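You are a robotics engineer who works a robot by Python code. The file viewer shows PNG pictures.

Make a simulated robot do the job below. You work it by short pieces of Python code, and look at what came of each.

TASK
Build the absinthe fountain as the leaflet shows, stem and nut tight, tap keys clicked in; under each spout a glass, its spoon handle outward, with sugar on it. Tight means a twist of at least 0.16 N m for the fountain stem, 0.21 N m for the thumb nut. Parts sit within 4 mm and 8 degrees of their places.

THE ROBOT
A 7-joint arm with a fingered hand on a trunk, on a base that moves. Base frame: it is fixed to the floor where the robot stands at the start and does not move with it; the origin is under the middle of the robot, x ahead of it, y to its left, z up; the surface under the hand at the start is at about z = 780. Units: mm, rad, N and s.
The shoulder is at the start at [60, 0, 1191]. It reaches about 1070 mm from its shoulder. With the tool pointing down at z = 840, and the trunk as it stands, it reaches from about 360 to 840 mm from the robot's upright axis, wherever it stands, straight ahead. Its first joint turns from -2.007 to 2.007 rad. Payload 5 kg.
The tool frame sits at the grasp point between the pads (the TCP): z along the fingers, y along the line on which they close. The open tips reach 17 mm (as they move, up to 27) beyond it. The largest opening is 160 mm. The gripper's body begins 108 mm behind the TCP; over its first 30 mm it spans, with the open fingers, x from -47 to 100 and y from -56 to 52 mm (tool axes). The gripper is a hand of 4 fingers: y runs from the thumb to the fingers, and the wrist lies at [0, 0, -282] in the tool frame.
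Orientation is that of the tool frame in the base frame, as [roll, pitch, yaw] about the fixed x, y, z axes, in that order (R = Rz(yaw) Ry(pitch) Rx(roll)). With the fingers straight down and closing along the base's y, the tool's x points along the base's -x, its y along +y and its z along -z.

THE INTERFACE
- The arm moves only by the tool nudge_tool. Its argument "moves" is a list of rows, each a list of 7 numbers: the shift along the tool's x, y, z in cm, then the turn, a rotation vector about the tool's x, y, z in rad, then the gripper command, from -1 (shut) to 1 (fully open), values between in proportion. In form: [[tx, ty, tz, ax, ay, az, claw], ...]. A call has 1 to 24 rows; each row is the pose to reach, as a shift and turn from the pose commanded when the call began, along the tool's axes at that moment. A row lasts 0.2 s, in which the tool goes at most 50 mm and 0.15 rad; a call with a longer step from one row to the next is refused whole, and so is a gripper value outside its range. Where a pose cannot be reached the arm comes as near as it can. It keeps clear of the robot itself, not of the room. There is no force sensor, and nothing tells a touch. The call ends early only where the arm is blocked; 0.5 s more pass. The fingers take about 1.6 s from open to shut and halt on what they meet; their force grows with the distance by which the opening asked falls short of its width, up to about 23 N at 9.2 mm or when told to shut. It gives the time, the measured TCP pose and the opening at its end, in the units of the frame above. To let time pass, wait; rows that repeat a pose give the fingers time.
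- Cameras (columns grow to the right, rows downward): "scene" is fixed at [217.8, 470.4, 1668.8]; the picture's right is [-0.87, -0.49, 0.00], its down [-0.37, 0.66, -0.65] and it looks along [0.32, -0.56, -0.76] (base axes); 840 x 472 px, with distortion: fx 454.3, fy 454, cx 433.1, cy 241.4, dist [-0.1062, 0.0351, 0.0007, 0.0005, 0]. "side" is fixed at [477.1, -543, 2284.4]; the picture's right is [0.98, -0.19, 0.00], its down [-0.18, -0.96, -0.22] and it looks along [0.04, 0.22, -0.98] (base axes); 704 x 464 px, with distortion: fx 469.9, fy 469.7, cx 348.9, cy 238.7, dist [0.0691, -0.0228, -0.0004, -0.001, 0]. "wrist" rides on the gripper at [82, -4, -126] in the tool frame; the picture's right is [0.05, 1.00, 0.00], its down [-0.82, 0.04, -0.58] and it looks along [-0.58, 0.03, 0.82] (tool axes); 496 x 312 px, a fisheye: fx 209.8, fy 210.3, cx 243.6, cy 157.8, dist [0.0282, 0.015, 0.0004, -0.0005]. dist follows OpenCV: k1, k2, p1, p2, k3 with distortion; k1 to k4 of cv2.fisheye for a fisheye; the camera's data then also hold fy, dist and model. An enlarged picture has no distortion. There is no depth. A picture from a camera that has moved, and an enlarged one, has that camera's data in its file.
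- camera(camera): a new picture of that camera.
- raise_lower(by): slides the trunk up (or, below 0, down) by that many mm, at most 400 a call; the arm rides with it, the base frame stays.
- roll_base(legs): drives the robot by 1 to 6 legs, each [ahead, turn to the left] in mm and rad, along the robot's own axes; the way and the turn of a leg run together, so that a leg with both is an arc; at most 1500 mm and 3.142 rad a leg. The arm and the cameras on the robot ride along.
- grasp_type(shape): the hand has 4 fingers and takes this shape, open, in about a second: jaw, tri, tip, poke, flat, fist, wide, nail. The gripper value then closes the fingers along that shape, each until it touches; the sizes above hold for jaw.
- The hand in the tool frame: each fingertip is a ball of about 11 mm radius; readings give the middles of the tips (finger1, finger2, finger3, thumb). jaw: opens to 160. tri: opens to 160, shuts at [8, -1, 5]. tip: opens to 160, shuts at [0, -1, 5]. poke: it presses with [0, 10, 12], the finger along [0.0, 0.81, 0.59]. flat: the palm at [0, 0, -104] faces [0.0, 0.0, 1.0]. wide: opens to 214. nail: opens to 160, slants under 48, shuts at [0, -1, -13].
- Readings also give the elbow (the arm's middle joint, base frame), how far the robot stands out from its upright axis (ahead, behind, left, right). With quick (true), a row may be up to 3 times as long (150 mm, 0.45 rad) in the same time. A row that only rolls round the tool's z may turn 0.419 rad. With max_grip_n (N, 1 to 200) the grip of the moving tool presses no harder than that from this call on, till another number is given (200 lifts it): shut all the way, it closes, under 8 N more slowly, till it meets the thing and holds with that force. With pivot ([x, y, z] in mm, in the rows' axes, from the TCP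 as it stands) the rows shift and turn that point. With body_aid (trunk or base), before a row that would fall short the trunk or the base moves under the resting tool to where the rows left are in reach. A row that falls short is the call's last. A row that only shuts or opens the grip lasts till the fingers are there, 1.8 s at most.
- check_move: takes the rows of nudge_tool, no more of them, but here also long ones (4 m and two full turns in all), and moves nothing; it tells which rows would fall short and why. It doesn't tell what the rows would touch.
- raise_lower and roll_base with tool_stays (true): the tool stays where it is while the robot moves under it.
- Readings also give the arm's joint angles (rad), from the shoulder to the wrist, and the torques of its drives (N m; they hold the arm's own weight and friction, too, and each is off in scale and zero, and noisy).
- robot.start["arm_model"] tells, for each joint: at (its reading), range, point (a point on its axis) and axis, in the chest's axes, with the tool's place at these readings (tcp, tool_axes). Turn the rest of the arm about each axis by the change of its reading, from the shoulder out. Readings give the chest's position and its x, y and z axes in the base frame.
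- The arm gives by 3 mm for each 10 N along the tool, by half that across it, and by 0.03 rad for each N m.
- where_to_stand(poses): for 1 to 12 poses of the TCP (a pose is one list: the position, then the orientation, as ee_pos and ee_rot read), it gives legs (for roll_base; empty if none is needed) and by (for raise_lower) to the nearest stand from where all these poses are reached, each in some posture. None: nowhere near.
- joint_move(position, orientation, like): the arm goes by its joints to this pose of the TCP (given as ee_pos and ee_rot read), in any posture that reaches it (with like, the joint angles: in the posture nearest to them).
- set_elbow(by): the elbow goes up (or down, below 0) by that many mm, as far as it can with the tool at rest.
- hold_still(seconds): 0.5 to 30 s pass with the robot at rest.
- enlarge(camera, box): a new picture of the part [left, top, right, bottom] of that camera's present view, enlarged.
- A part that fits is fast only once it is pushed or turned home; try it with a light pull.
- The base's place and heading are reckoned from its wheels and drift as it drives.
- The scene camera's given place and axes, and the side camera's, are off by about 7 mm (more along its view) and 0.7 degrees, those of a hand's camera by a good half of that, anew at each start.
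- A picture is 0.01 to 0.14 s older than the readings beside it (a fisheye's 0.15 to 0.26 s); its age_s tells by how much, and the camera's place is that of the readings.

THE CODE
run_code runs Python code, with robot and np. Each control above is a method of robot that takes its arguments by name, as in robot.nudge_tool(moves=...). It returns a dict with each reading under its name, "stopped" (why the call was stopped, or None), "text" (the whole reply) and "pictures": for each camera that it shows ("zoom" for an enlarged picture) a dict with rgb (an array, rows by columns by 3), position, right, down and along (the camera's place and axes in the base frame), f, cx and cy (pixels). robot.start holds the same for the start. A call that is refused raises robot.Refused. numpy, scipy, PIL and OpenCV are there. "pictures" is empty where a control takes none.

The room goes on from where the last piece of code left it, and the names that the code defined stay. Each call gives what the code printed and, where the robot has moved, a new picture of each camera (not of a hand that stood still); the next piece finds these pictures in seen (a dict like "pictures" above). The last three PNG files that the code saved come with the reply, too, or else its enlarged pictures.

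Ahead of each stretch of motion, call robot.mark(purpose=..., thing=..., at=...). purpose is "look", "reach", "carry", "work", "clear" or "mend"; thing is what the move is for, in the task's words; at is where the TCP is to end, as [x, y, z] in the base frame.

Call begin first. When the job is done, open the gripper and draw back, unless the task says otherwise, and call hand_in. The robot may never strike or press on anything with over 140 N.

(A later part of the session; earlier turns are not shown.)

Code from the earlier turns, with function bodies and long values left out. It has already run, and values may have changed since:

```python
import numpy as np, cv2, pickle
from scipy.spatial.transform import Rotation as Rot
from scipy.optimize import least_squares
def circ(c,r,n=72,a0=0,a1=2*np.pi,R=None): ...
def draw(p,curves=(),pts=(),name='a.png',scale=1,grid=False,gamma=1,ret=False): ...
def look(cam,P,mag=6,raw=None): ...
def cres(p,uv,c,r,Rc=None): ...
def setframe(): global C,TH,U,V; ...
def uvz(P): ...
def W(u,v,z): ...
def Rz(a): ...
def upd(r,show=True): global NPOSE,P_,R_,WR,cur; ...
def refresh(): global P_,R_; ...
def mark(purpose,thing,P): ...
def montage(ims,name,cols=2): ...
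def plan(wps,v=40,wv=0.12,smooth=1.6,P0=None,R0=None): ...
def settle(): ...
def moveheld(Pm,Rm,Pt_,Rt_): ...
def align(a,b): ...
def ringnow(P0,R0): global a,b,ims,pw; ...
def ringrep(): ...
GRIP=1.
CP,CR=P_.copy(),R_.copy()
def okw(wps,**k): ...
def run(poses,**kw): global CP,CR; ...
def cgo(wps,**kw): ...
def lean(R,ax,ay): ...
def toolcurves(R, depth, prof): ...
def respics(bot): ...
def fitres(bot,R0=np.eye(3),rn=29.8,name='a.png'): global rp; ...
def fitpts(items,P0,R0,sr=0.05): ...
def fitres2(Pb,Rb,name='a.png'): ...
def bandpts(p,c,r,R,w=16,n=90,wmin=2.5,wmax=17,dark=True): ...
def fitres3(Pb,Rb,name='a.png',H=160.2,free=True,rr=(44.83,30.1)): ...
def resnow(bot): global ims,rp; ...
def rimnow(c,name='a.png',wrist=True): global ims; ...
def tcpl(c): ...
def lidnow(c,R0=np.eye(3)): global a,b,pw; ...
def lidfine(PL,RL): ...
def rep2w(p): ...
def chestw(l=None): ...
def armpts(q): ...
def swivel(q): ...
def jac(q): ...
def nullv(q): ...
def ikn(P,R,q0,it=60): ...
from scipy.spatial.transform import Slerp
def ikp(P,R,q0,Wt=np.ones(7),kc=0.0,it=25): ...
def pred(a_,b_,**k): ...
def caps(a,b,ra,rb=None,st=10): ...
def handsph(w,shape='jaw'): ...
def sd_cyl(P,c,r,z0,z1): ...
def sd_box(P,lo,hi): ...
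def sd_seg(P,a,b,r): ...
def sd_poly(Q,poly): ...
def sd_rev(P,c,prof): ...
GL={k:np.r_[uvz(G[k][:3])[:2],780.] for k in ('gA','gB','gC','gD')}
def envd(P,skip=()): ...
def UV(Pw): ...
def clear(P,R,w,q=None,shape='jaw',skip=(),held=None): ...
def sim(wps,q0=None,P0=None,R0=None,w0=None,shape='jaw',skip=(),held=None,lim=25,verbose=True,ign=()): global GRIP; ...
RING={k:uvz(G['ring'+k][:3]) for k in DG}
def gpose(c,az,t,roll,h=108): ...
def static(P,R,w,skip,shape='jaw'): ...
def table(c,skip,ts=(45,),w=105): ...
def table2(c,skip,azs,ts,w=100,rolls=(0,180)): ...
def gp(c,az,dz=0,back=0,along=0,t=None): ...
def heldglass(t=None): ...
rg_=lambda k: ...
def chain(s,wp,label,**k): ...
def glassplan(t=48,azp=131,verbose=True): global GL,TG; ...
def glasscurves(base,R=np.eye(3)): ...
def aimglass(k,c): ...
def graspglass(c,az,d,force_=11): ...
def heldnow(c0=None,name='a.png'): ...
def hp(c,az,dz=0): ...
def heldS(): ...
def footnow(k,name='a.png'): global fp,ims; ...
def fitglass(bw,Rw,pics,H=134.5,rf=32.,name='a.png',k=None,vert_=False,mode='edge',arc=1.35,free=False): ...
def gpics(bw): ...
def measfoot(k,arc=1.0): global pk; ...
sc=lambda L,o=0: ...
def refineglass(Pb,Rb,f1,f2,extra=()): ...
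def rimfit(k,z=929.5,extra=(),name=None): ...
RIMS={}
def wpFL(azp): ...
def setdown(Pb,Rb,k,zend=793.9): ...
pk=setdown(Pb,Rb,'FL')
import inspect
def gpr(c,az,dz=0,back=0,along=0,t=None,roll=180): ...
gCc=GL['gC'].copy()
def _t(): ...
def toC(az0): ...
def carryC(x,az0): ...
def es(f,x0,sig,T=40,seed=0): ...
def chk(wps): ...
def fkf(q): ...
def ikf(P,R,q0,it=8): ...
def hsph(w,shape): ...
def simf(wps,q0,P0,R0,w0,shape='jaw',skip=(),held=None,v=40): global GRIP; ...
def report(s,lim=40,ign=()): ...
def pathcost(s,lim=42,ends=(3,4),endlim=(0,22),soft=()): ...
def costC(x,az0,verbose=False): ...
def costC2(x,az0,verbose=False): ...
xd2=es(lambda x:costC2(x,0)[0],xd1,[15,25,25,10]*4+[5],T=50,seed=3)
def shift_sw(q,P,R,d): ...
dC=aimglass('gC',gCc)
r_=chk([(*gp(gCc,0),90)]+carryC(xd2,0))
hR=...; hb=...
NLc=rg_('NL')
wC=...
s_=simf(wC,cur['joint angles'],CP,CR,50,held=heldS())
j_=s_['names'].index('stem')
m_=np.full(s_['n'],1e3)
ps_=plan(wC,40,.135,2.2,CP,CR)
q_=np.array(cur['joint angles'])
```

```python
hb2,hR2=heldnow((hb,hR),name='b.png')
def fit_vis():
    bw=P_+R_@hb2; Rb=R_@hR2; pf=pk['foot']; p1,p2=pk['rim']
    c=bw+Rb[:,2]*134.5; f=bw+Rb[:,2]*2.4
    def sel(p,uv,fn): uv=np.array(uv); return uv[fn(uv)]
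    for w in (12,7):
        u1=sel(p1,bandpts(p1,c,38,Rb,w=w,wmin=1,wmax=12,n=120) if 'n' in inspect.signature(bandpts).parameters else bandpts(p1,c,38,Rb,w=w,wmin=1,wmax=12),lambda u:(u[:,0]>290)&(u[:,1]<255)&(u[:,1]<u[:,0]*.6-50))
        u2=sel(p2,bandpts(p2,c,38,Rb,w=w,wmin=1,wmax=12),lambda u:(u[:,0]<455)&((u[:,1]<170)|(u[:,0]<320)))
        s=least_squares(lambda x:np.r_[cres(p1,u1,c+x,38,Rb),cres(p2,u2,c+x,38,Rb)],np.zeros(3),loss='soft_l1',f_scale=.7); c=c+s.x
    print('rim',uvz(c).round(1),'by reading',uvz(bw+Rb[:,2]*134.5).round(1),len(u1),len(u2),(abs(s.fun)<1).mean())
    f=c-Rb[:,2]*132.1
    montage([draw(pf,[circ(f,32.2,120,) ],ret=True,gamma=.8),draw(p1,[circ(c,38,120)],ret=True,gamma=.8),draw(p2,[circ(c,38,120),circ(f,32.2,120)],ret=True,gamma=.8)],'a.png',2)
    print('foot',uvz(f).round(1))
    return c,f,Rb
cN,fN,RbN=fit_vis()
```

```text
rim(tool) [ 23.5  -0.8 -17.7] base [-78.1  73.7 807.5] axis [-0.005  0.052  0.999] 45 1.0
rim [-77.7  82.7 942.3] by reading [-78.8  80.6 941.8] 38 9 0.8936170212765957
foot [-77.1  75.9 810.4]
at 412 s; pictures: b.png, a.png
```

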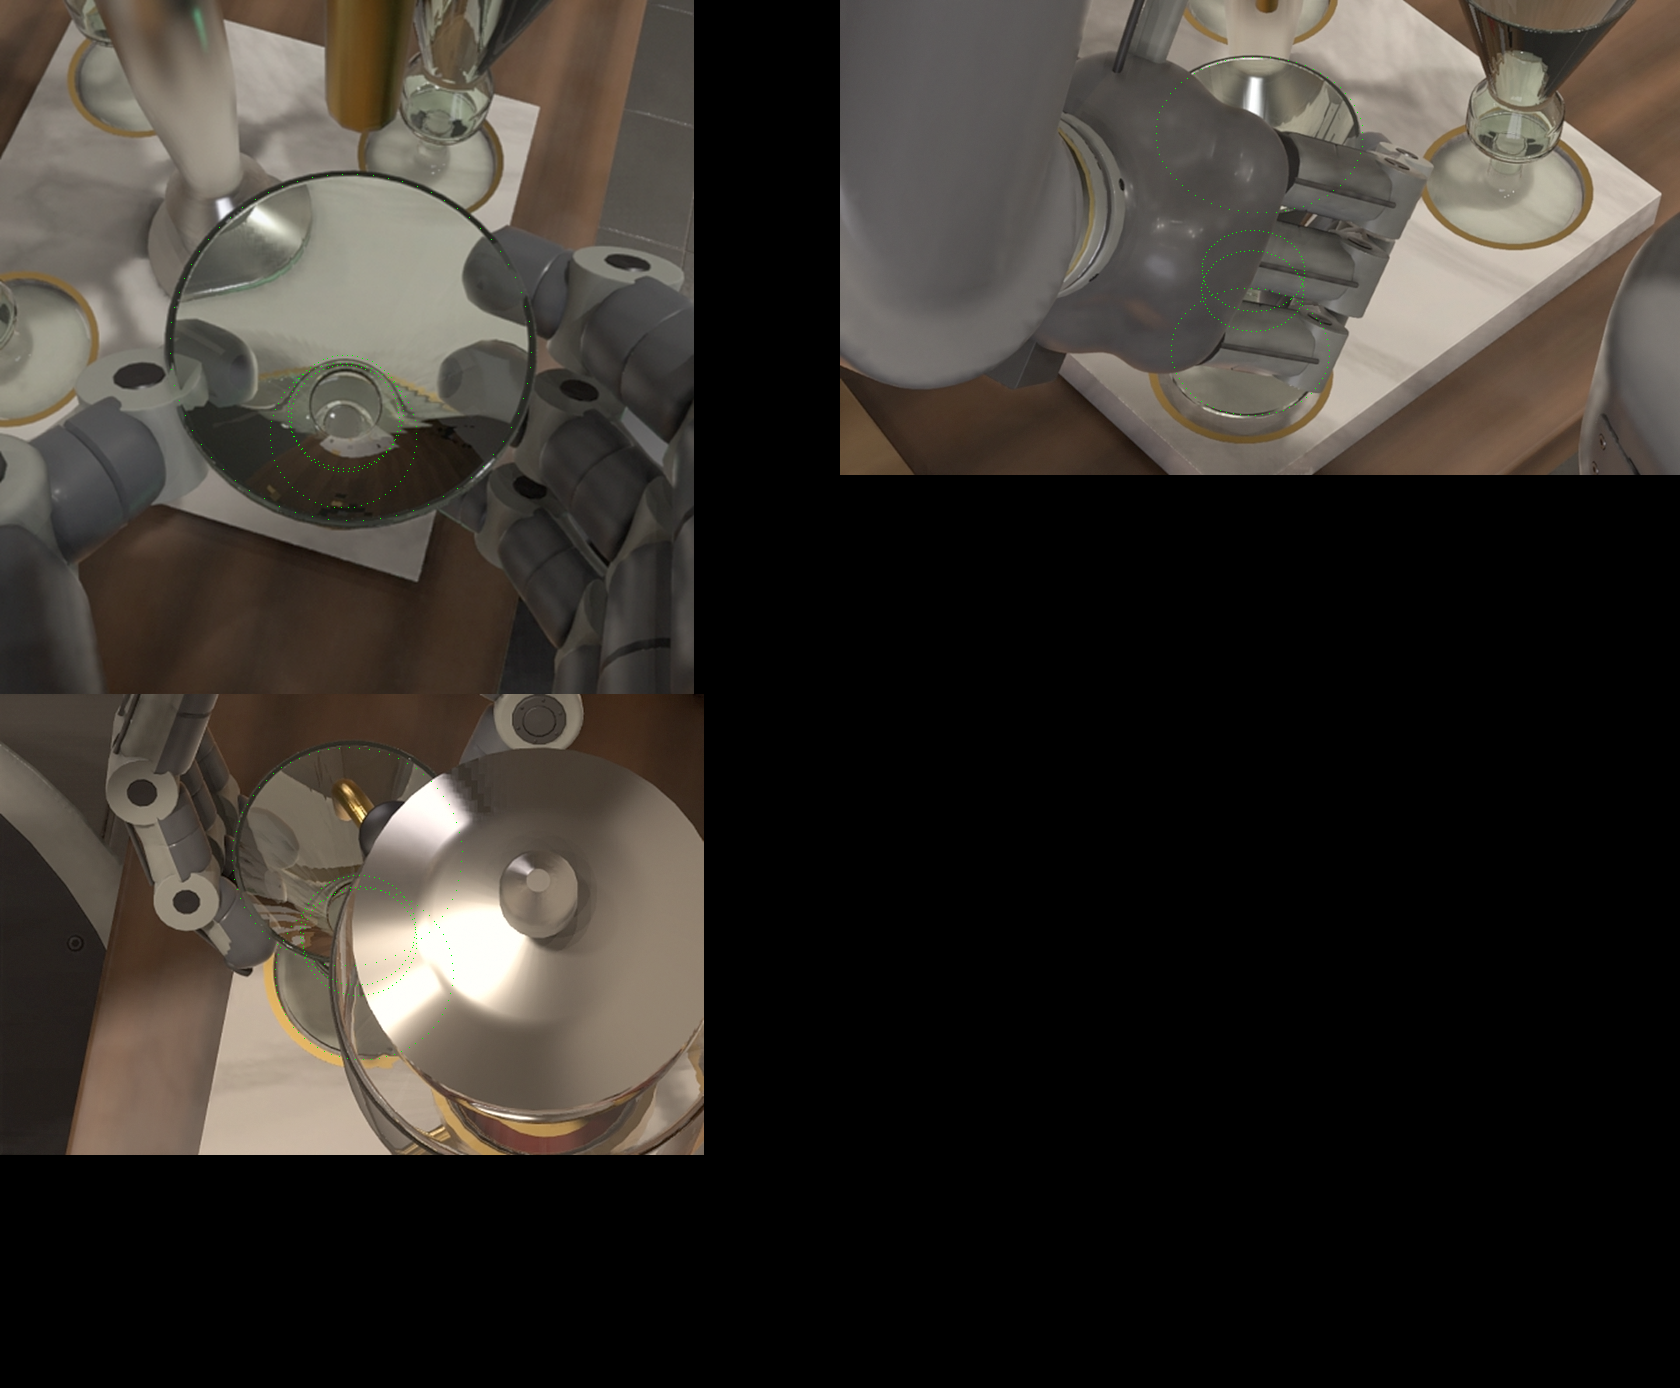

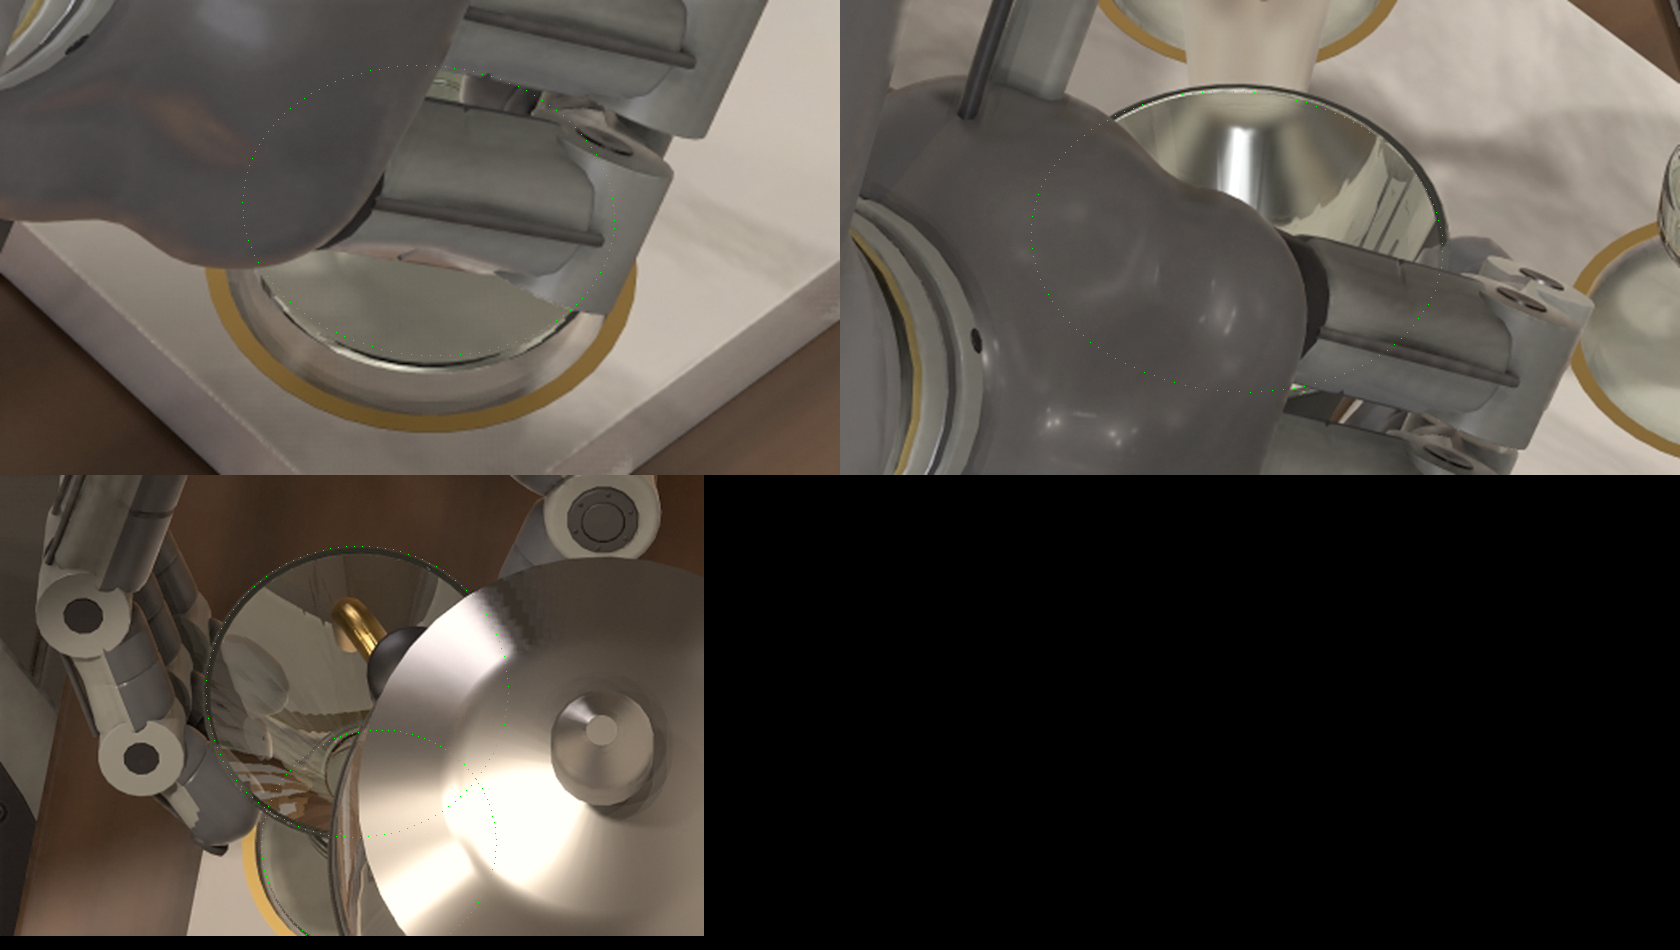

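```python
def fit_man():
    pf=pk['foot']; p1,p2=pk['rim']
    r1=np.array([(280,115),(400,87.5),(490,100),(560,147),(600,205),(606,240)],float); r2=np.array([(355,76),(209,215),(240,125),(430,92),(300,352)],float)
    f1=np.array([(270,303),(320,345),(420,372),(500,362),(577,322)],float); f2=np.array([(256,375),(274,430),(299,455)],float)
    def ps(x):
        Rb=Rot.from_rotvec([x[3],x[4],0]).as_matrix(); f=W(-78,78,809)+x[:3]; return f,f+Rb[:,2]*132.3,Rb
    def res(x):
        f,c,Rb=ps(x); return np.r_[cres(p1,r1,c,38,Rb),cres(p2,r2,c,38,Rb),cres(pf,f1,f,32.2,Rb),cres(p2,f2,f,32.2,Rb)]
    s=least_squares(res,np.zeros(5),x_scale=[1,1,1,.01,.01]); f,c,Rb=ps(s.x)
    print('foot',uvz(f).round(1),'rim',uvz(c).round(1),'axis',(Rz(-TH)@Rb[:,2]).round(3),s.fun.round(1))
    montage([draw(pf,[circ(f,32.2,120)],ret=True,gamma=.8),draw(p1,[circ(c,38,120)],ret=True,gamma=.8),draw(p2,[circ(c,38,120),circ(f,32.2,120)],ret=True,gamma=.8)],'a.png',2)
    return f-Rb[:,2]*2.4,Rb
Pb,Rb=fit_man()
```

```text
foot [-79.8  77.8 810. ] rim [-77.4  81.8 942.2] axis [0.018 0.03  0.999] [ 1.4  0.2 -3.8  0.5 -0.8 -0.9  0.8  2.8 -2.7 -0.6  1.8 -3.1 -2.1  0.7  1.8 -1.3  2.5 -2.5 -3.5]
at 412 s; pictures: a.png
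```

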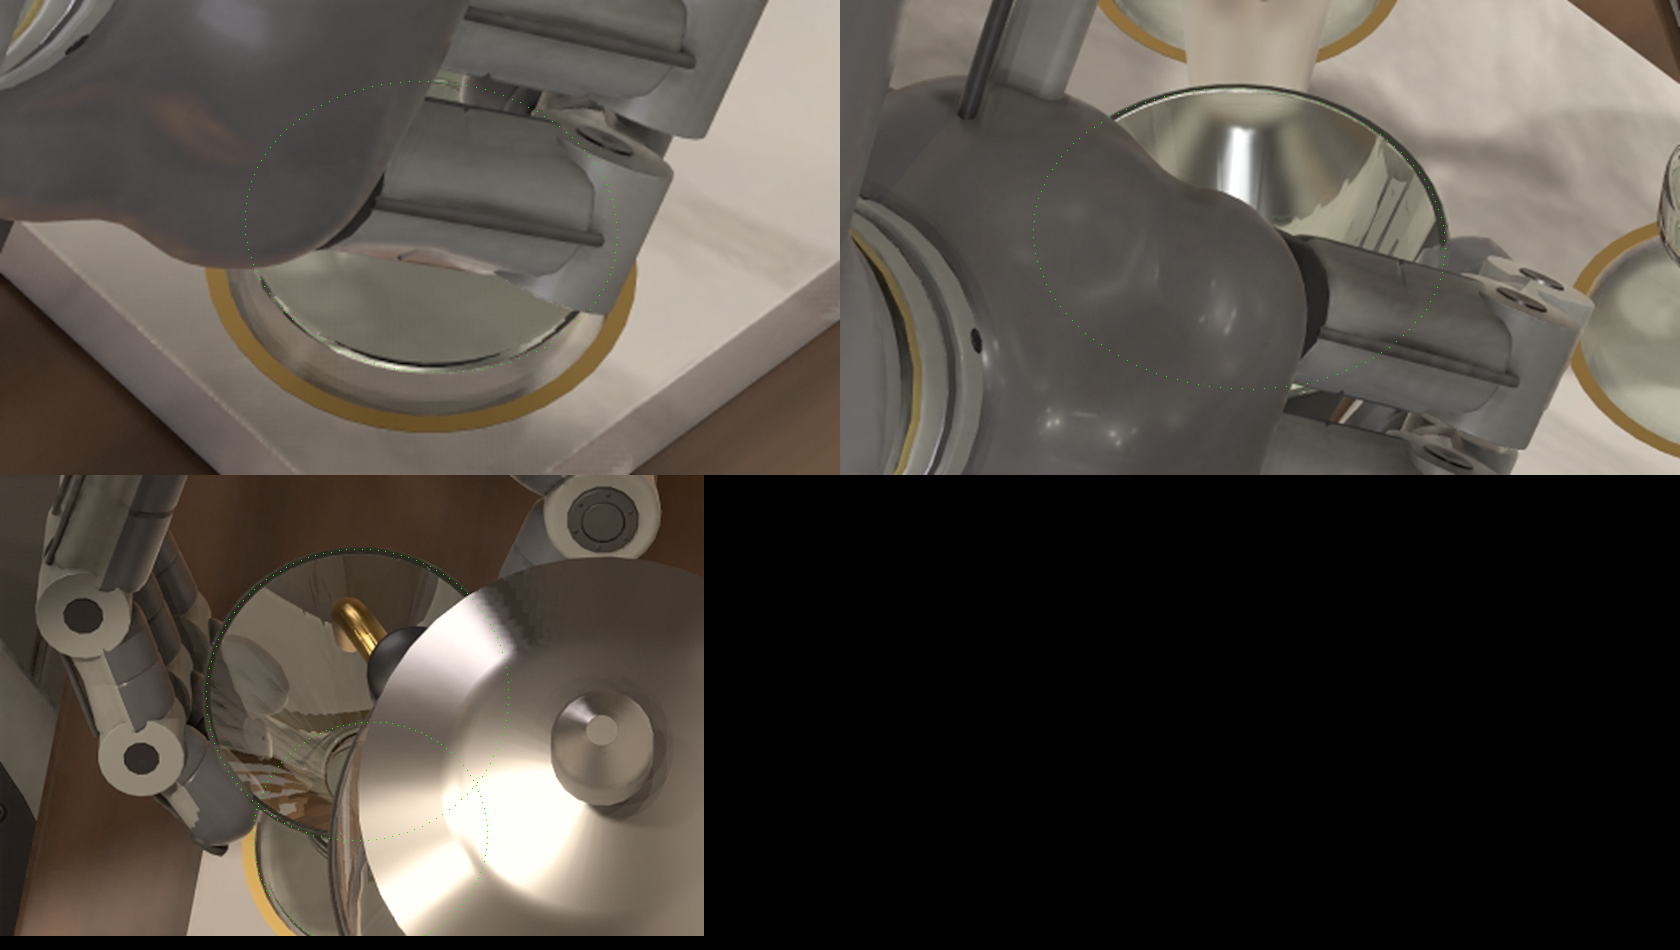

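```python
pk=setdown(Pb,Rb,'NL')
```

```text
t 413.5 stop None uvz [-79.4  82.7 899.2] ori z=[ 0.211 -0.701 -0.681] ydir=-165.2 yz=-0.036 w 44.7 
  q [-0.853, 0.702, 0.295, 2.276, 2.412, -1.264, 1.873] tau [-1.63, -19.49, -0.63, -3.93, -0.39, -1.32, -0.13]
  cmd [-80.1  79.4 897.9] err [0.7 3.3 1.3] [ 0.002  0.002 -0.002] rows 5 tips [0.6, 32.0, 6.1] [-0.6, -34.4, 4.3]
F [ 0.2 -0.4 -3.3]
at 414 s; pictures: scene, wrist, side, b.png
```

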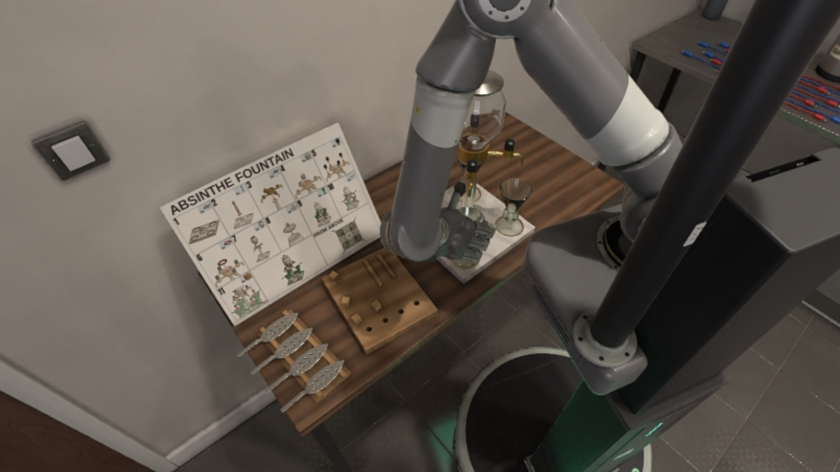

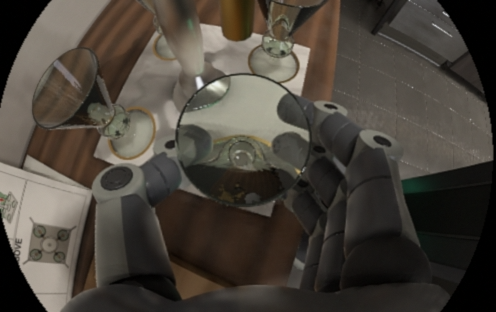

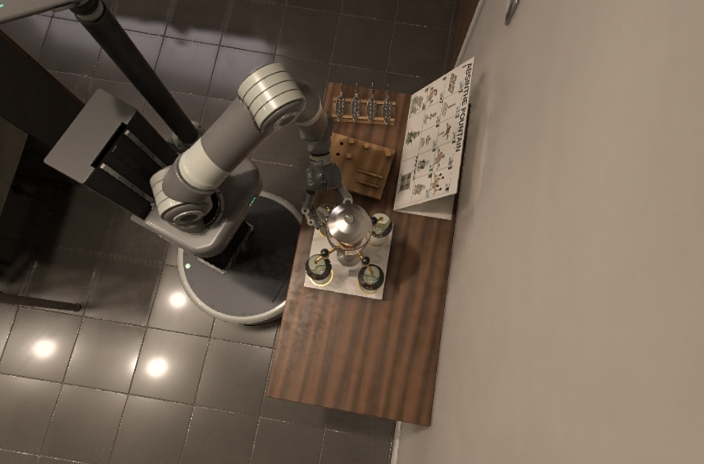

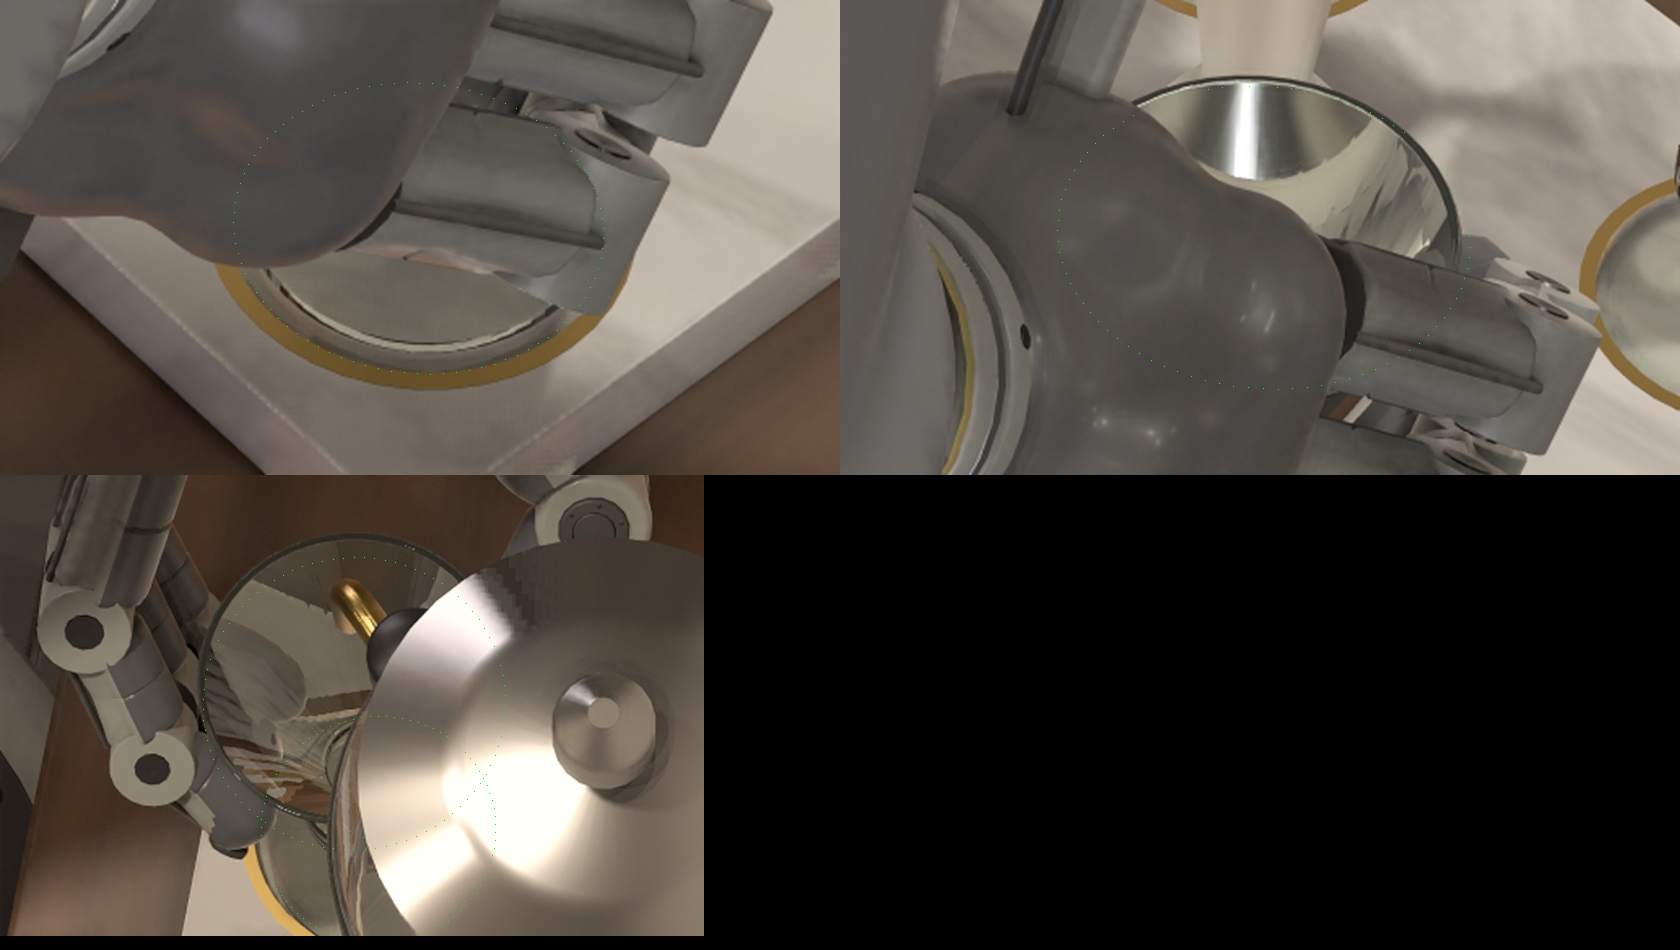

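```python
def fit_man(r1,r2,f1,f2,z0=800):
    pf=pk['foot']; p1,p2=pk['rim']; r1,r2,f1,f2=[np.array(a,float).reshape(-1,2) for a in (r1,r2,f1,f2)]
    def ps(x):
        Rb=Rot.from_rotvec([x[3],x[4],0]).as_matrix(); f=W(-78,78,z0)+x[:3]; return f,f+Rb[:,2]*132.3,Rb
    def res(x):
        f,c,Rb=ps(x); return np.concatenate([cres(p1,r1,c,38,Rb),cres(p2,r2,c,38,Rb),cres(pf,f1,f,32.2,Rb)]+([cres(p2,f2,f,32.2,Rb)] if len(f2) else []))
    s=least_squares(res,np.zeros(5),x_scale=[1,1,1,.01,.01]); f,c,Rb=ps(s.x)
    print('foot',uvz(f).round(1),'rim',uvz(c).round(1),'axis',(Rz(-TH)@Rb[:,2]).round(3),s.fun.round(1))
    montage([draw(pf,[circ(f,32.2,120)],ret=True,gamma=.8),draw(p1,[circ(c,38,120)],ret=True,gamma=.8),draw(p2,[circ(c,38,120),circ(f,32.2,120)],ret=True,gamma=.8)],'a.png',2)
    return f-Rb[:,2]*2.4,Rb
Pb,Rb=fit_man([(300,105),(400,77),(490,87),(560,125),(605,180),(620,235)],[(355,62),(202,200),(232,112),(430,79),(300,337)],[(273,285),(330,331),(430,351),(500,342),(562,313)],[(254,375),(274,425),(302,452)])
hb2,hR2=heldnow((hb2,hR2),name='b.png')
```

```text
foot [-79.1  76.1 802.4] rim [-79.8  83.2 934.5] axis [-0.005  0.054  0.999] [ 4.1 -0.3 -2.8 -1.2  0.  -0.7  2.4  2.9 -2.1 -0.7  2.8 -4.4 -3.4  2.8  2.7  0.6 -2.2 -2.9 -2.9]
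rim(tool) [ 24.4  -0.7 -25. ] base [-75.6  73.  800.2] axis [-0.036  0.083  0.996] 53 0.95
at 414 s; pictures: a.png, b.png
```

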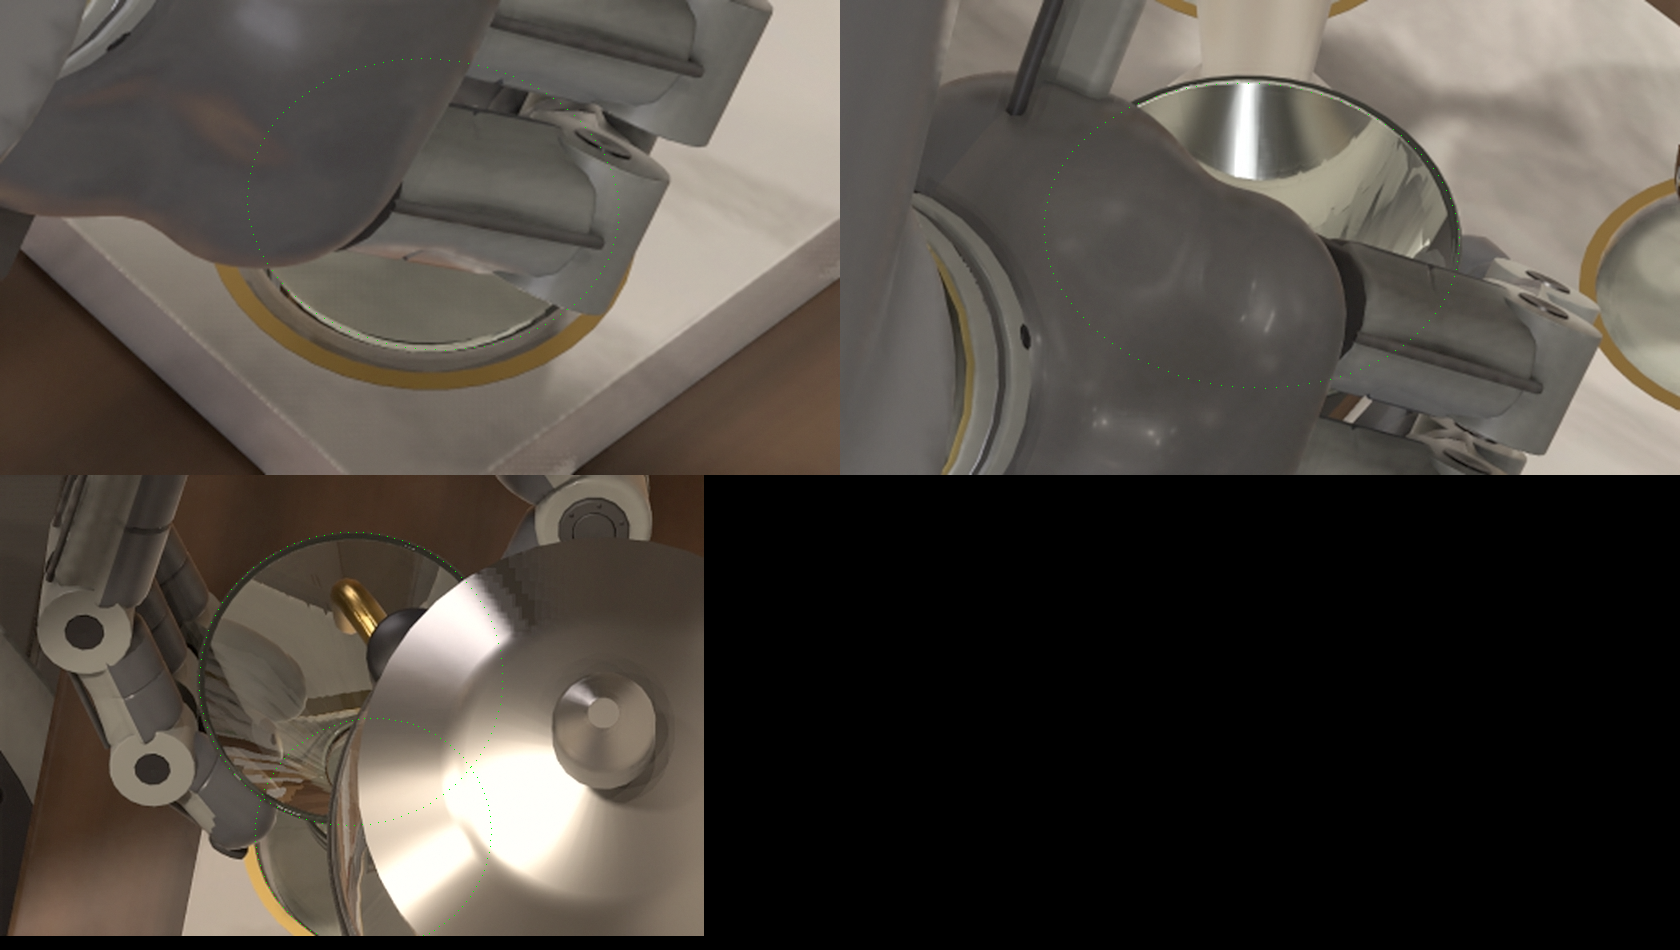

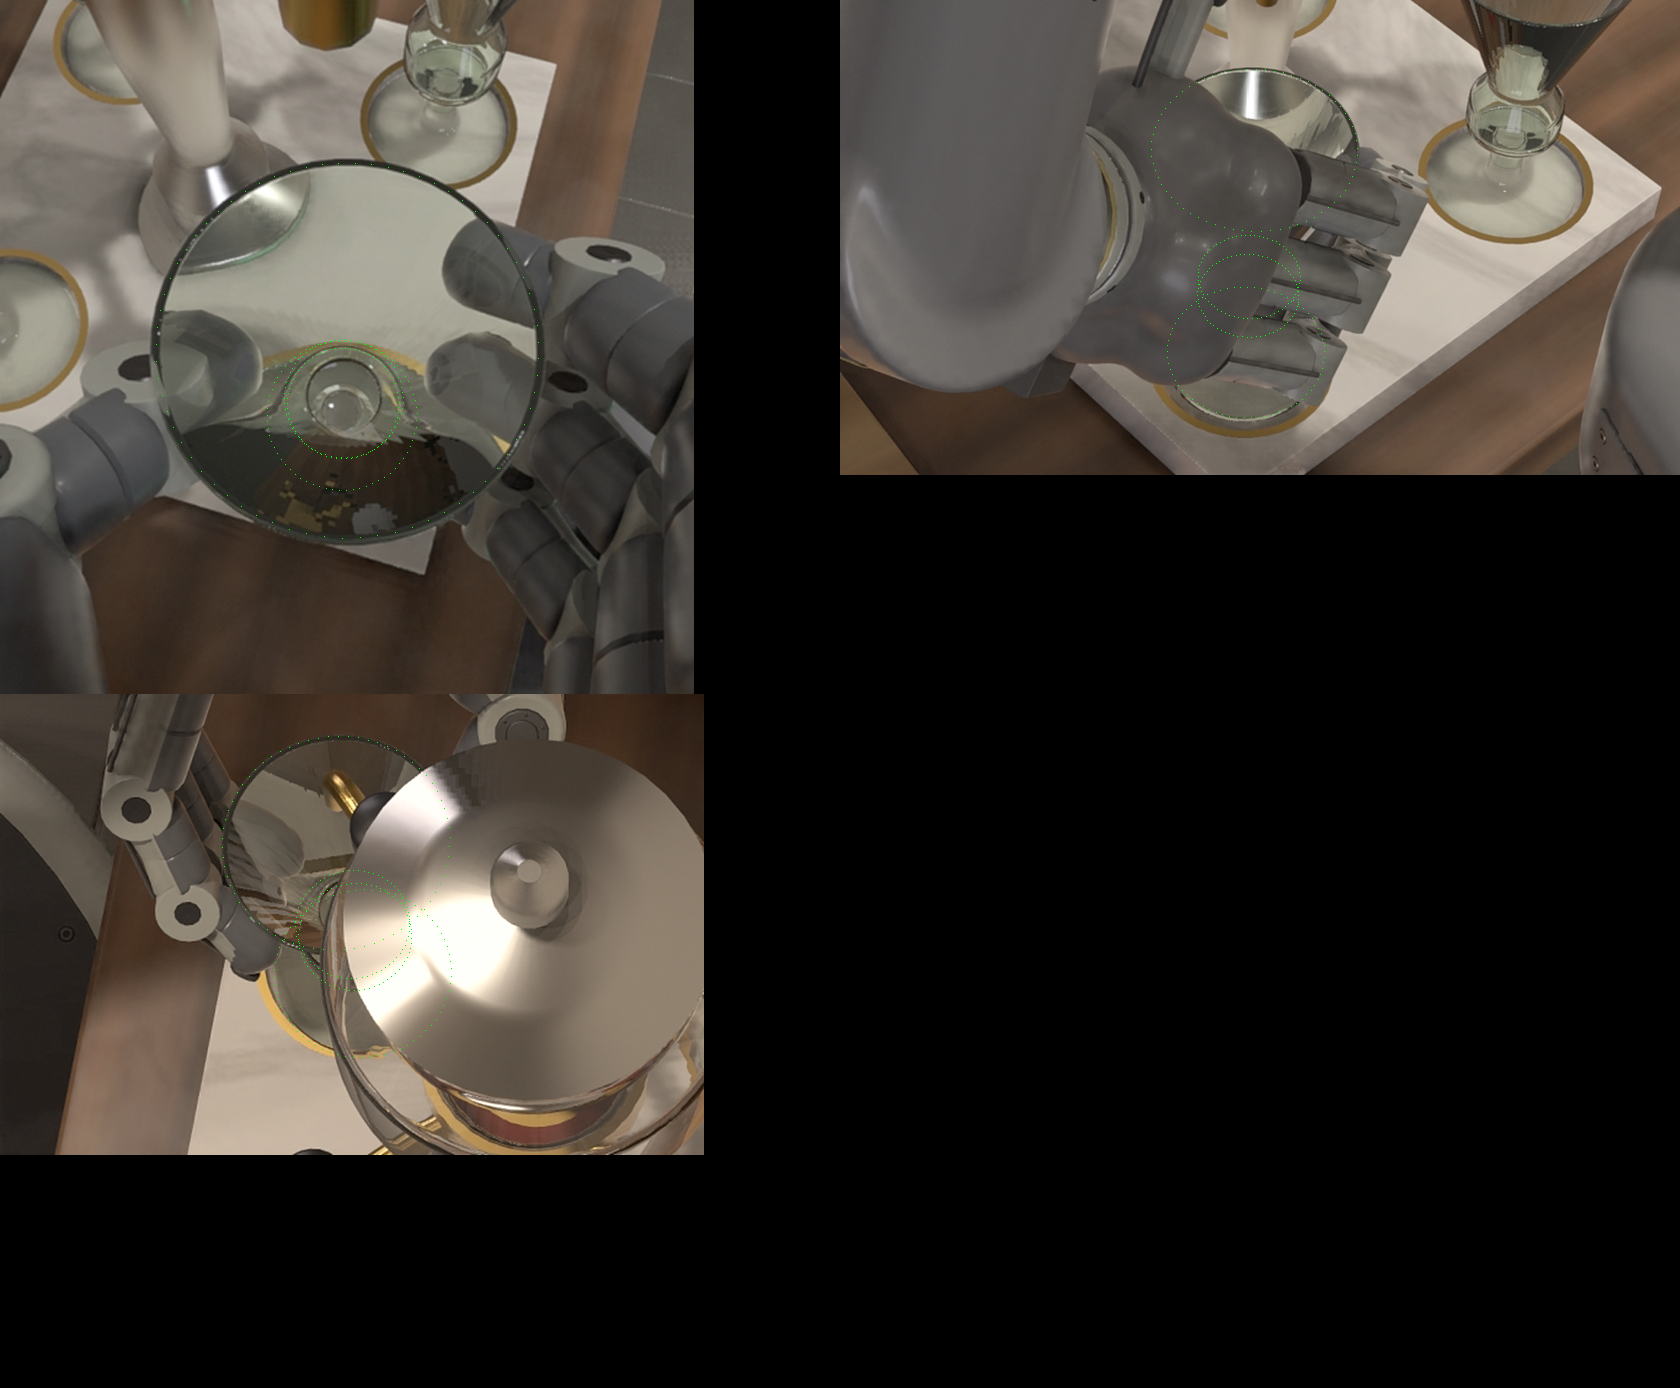

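```python
mark('mend','glass',gp(rg_('NL'),-75)[0])
Pn,Rn=moveheld(Pb,Rb,W(-78.3,78.5,802.0),align(Rb[:,2],[0,0,1])@Rb)
print(uvz(CP),uvz(P_),uvz(Pn))
```

```text
[-80.136  79.432 897.891] [-79.648  82.703 899.3  ] [-78.834  76.718 899.901]
at 414 s; pictures: none, as the robot has not moved
```

```python
Pn=Pn+.5*(P_-CP)
run([((CP+Pn)/2+[0,0,1.5],Slerp([0,1],Rot.from_matrix([CR,Rn]))(.5).as_matrix(),GRIP),(Pn+[0,0,.5],Rn,GRIP)],alpha=0); settle()
pk=gpics(W(RING['NL'][0],RING['NL'][1],794.4))
montage([draw(q,[circ(W(-78.3,78.3,804.4),32.2,90),circ(W(-78.3,78.3,936.7),38,90)],ret=True,gamma=.8) for q in [pk['foot']]+pk['rim']],'b.png',2)
```

```text
t 414.9 stop None uvz [-76.9  82.7 900.6] ori z=[ 0.209 -0.662 -0.719] ydir=-165.2 yz=-0.046 w 42.2 
  q [-0.812, 0.658, 0.312, 2.306, 2.381, -1.203, 1.84] tau [-2.03, -18.94, -0.66, -4.84, -0.29, -1.83, -0.07]
  cmd [-78.6  78.4 901.1] err [ 1.7  4.4 -0.5] [ 0.003  0.001 -0.   ] rows 2 tips [0.6, 32.0, 6.1] [-0.6, -34.4, 4.3]
at 415 s; pictures: scene, wrist, side, b.png
```

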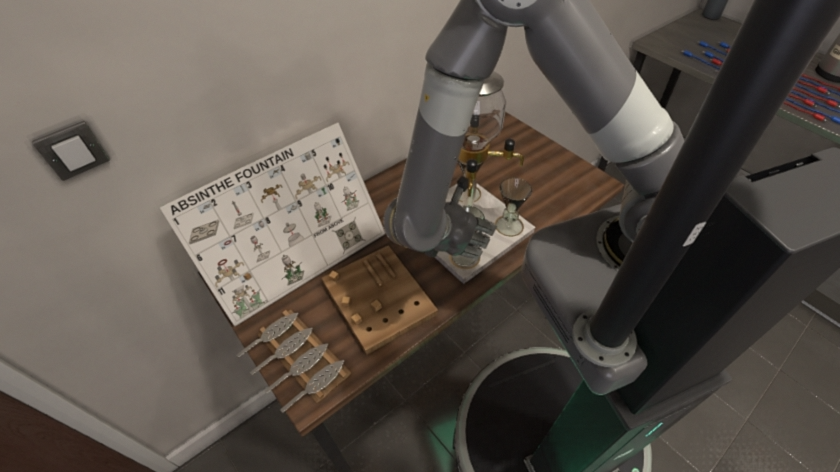

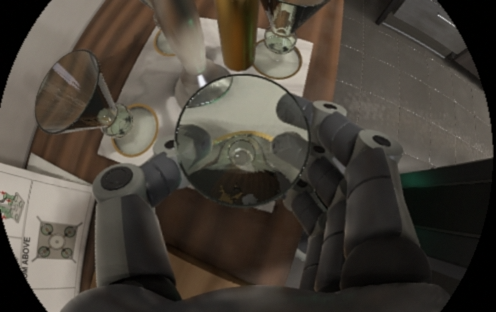

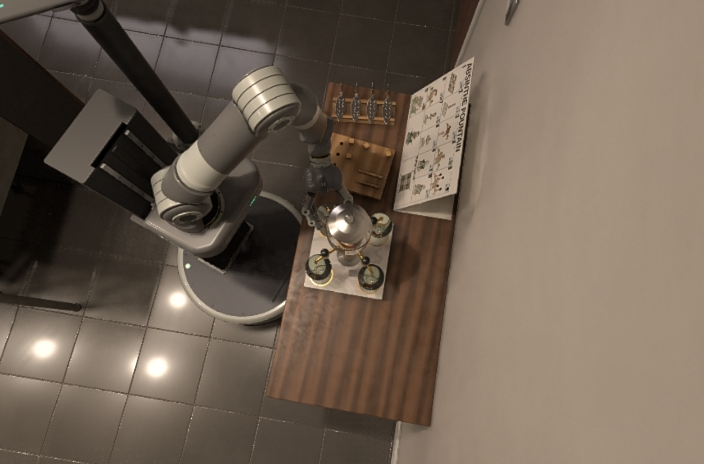

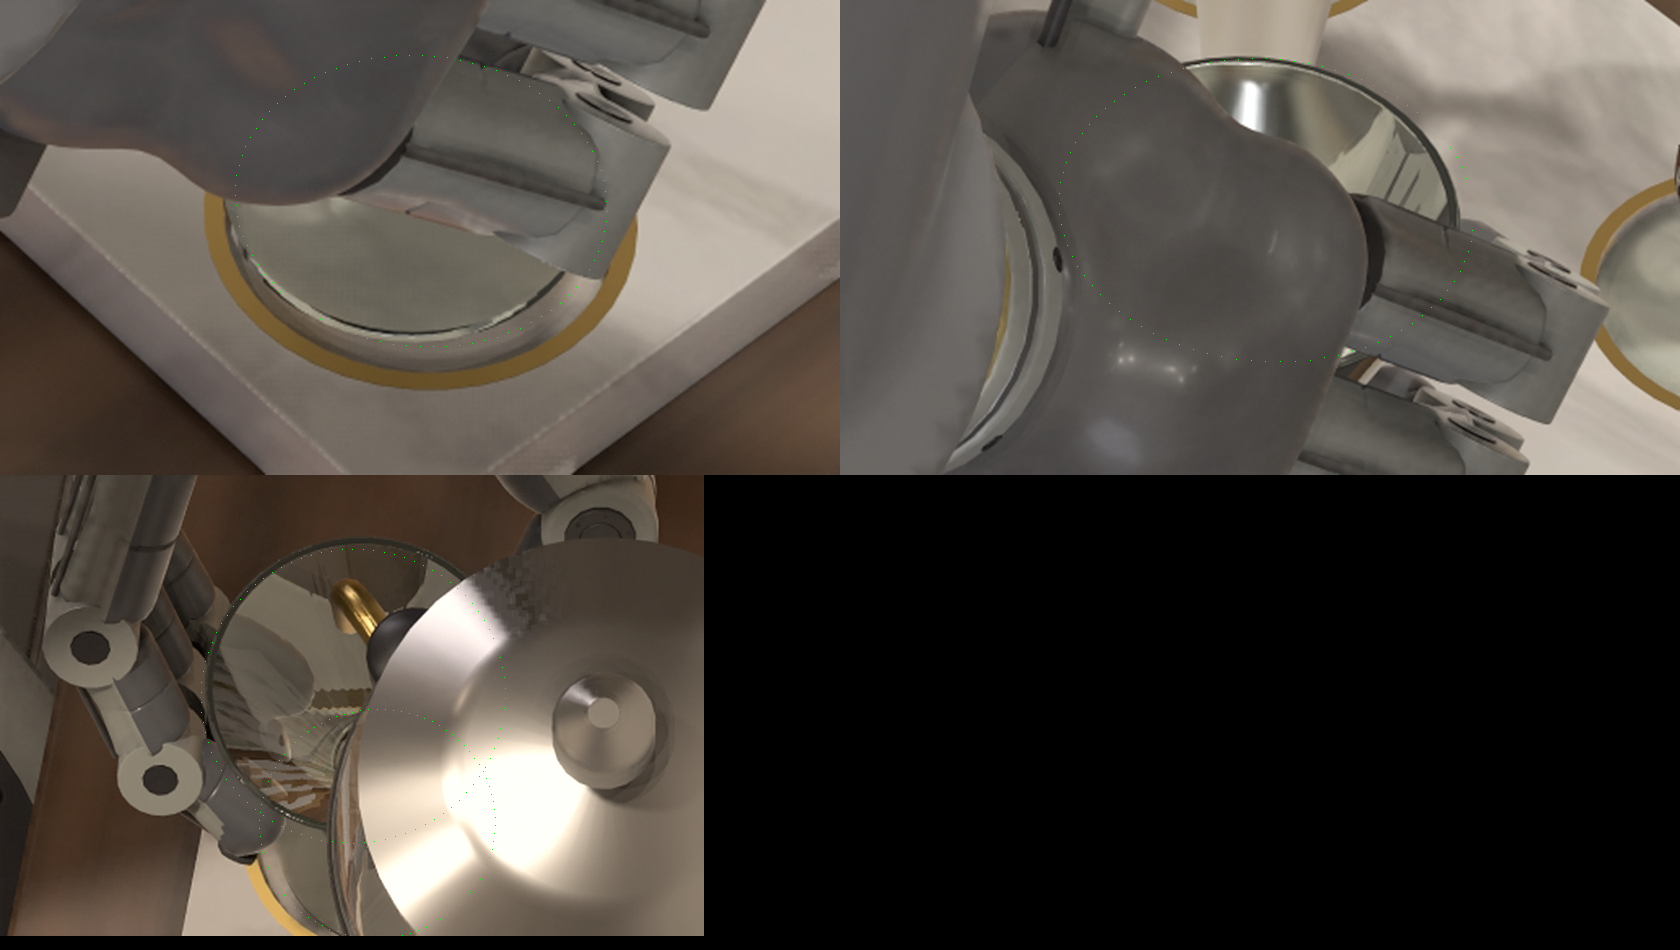

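```python
Pb,Rb=fit_man([(350,67),(420,60),(490,71),(560,113),(600,165),(617,220)],[(360,66),(208,205),(237,118),(430,79),(305,343)],[(245,262),(300,314),(410,339),(500,324),(562,282)],[(258,380),(280,425),(310,455)])
pa_=look('scene',W(-78,95,1040),6); pb_=look('wrist',W(-78,78,1010),1.5)
montage([draw(pa_,[],ret=True,gamma=.7),draw(pb_,[],ret=True,gamma=.7)],'b.png',2)
print(sorted([(round(v),k) for k,v in clear(P_,R_,45,np.array(cur['joint angles'])).items()])[:6])
```

```text
foot [-76.9  77.5 804.3] rim [-77.1  81.7 936.5] axis [-0.002  0.032  0.999] [ 1.4 -1.3 -3.9 -0.4  1.9 -1.4  2.7  0.2 -3.9 -0.   1.8 -9.2 -7.5  2.4  4.3  6.5 -8.7 -8.1 -9.9]
[(18, ('cam', 'tapNL')), (46, ('palm', 'tapNL')), (50, ('f30', 'tapNL'))]
at 415 s; pictures: a.png, b.png
```

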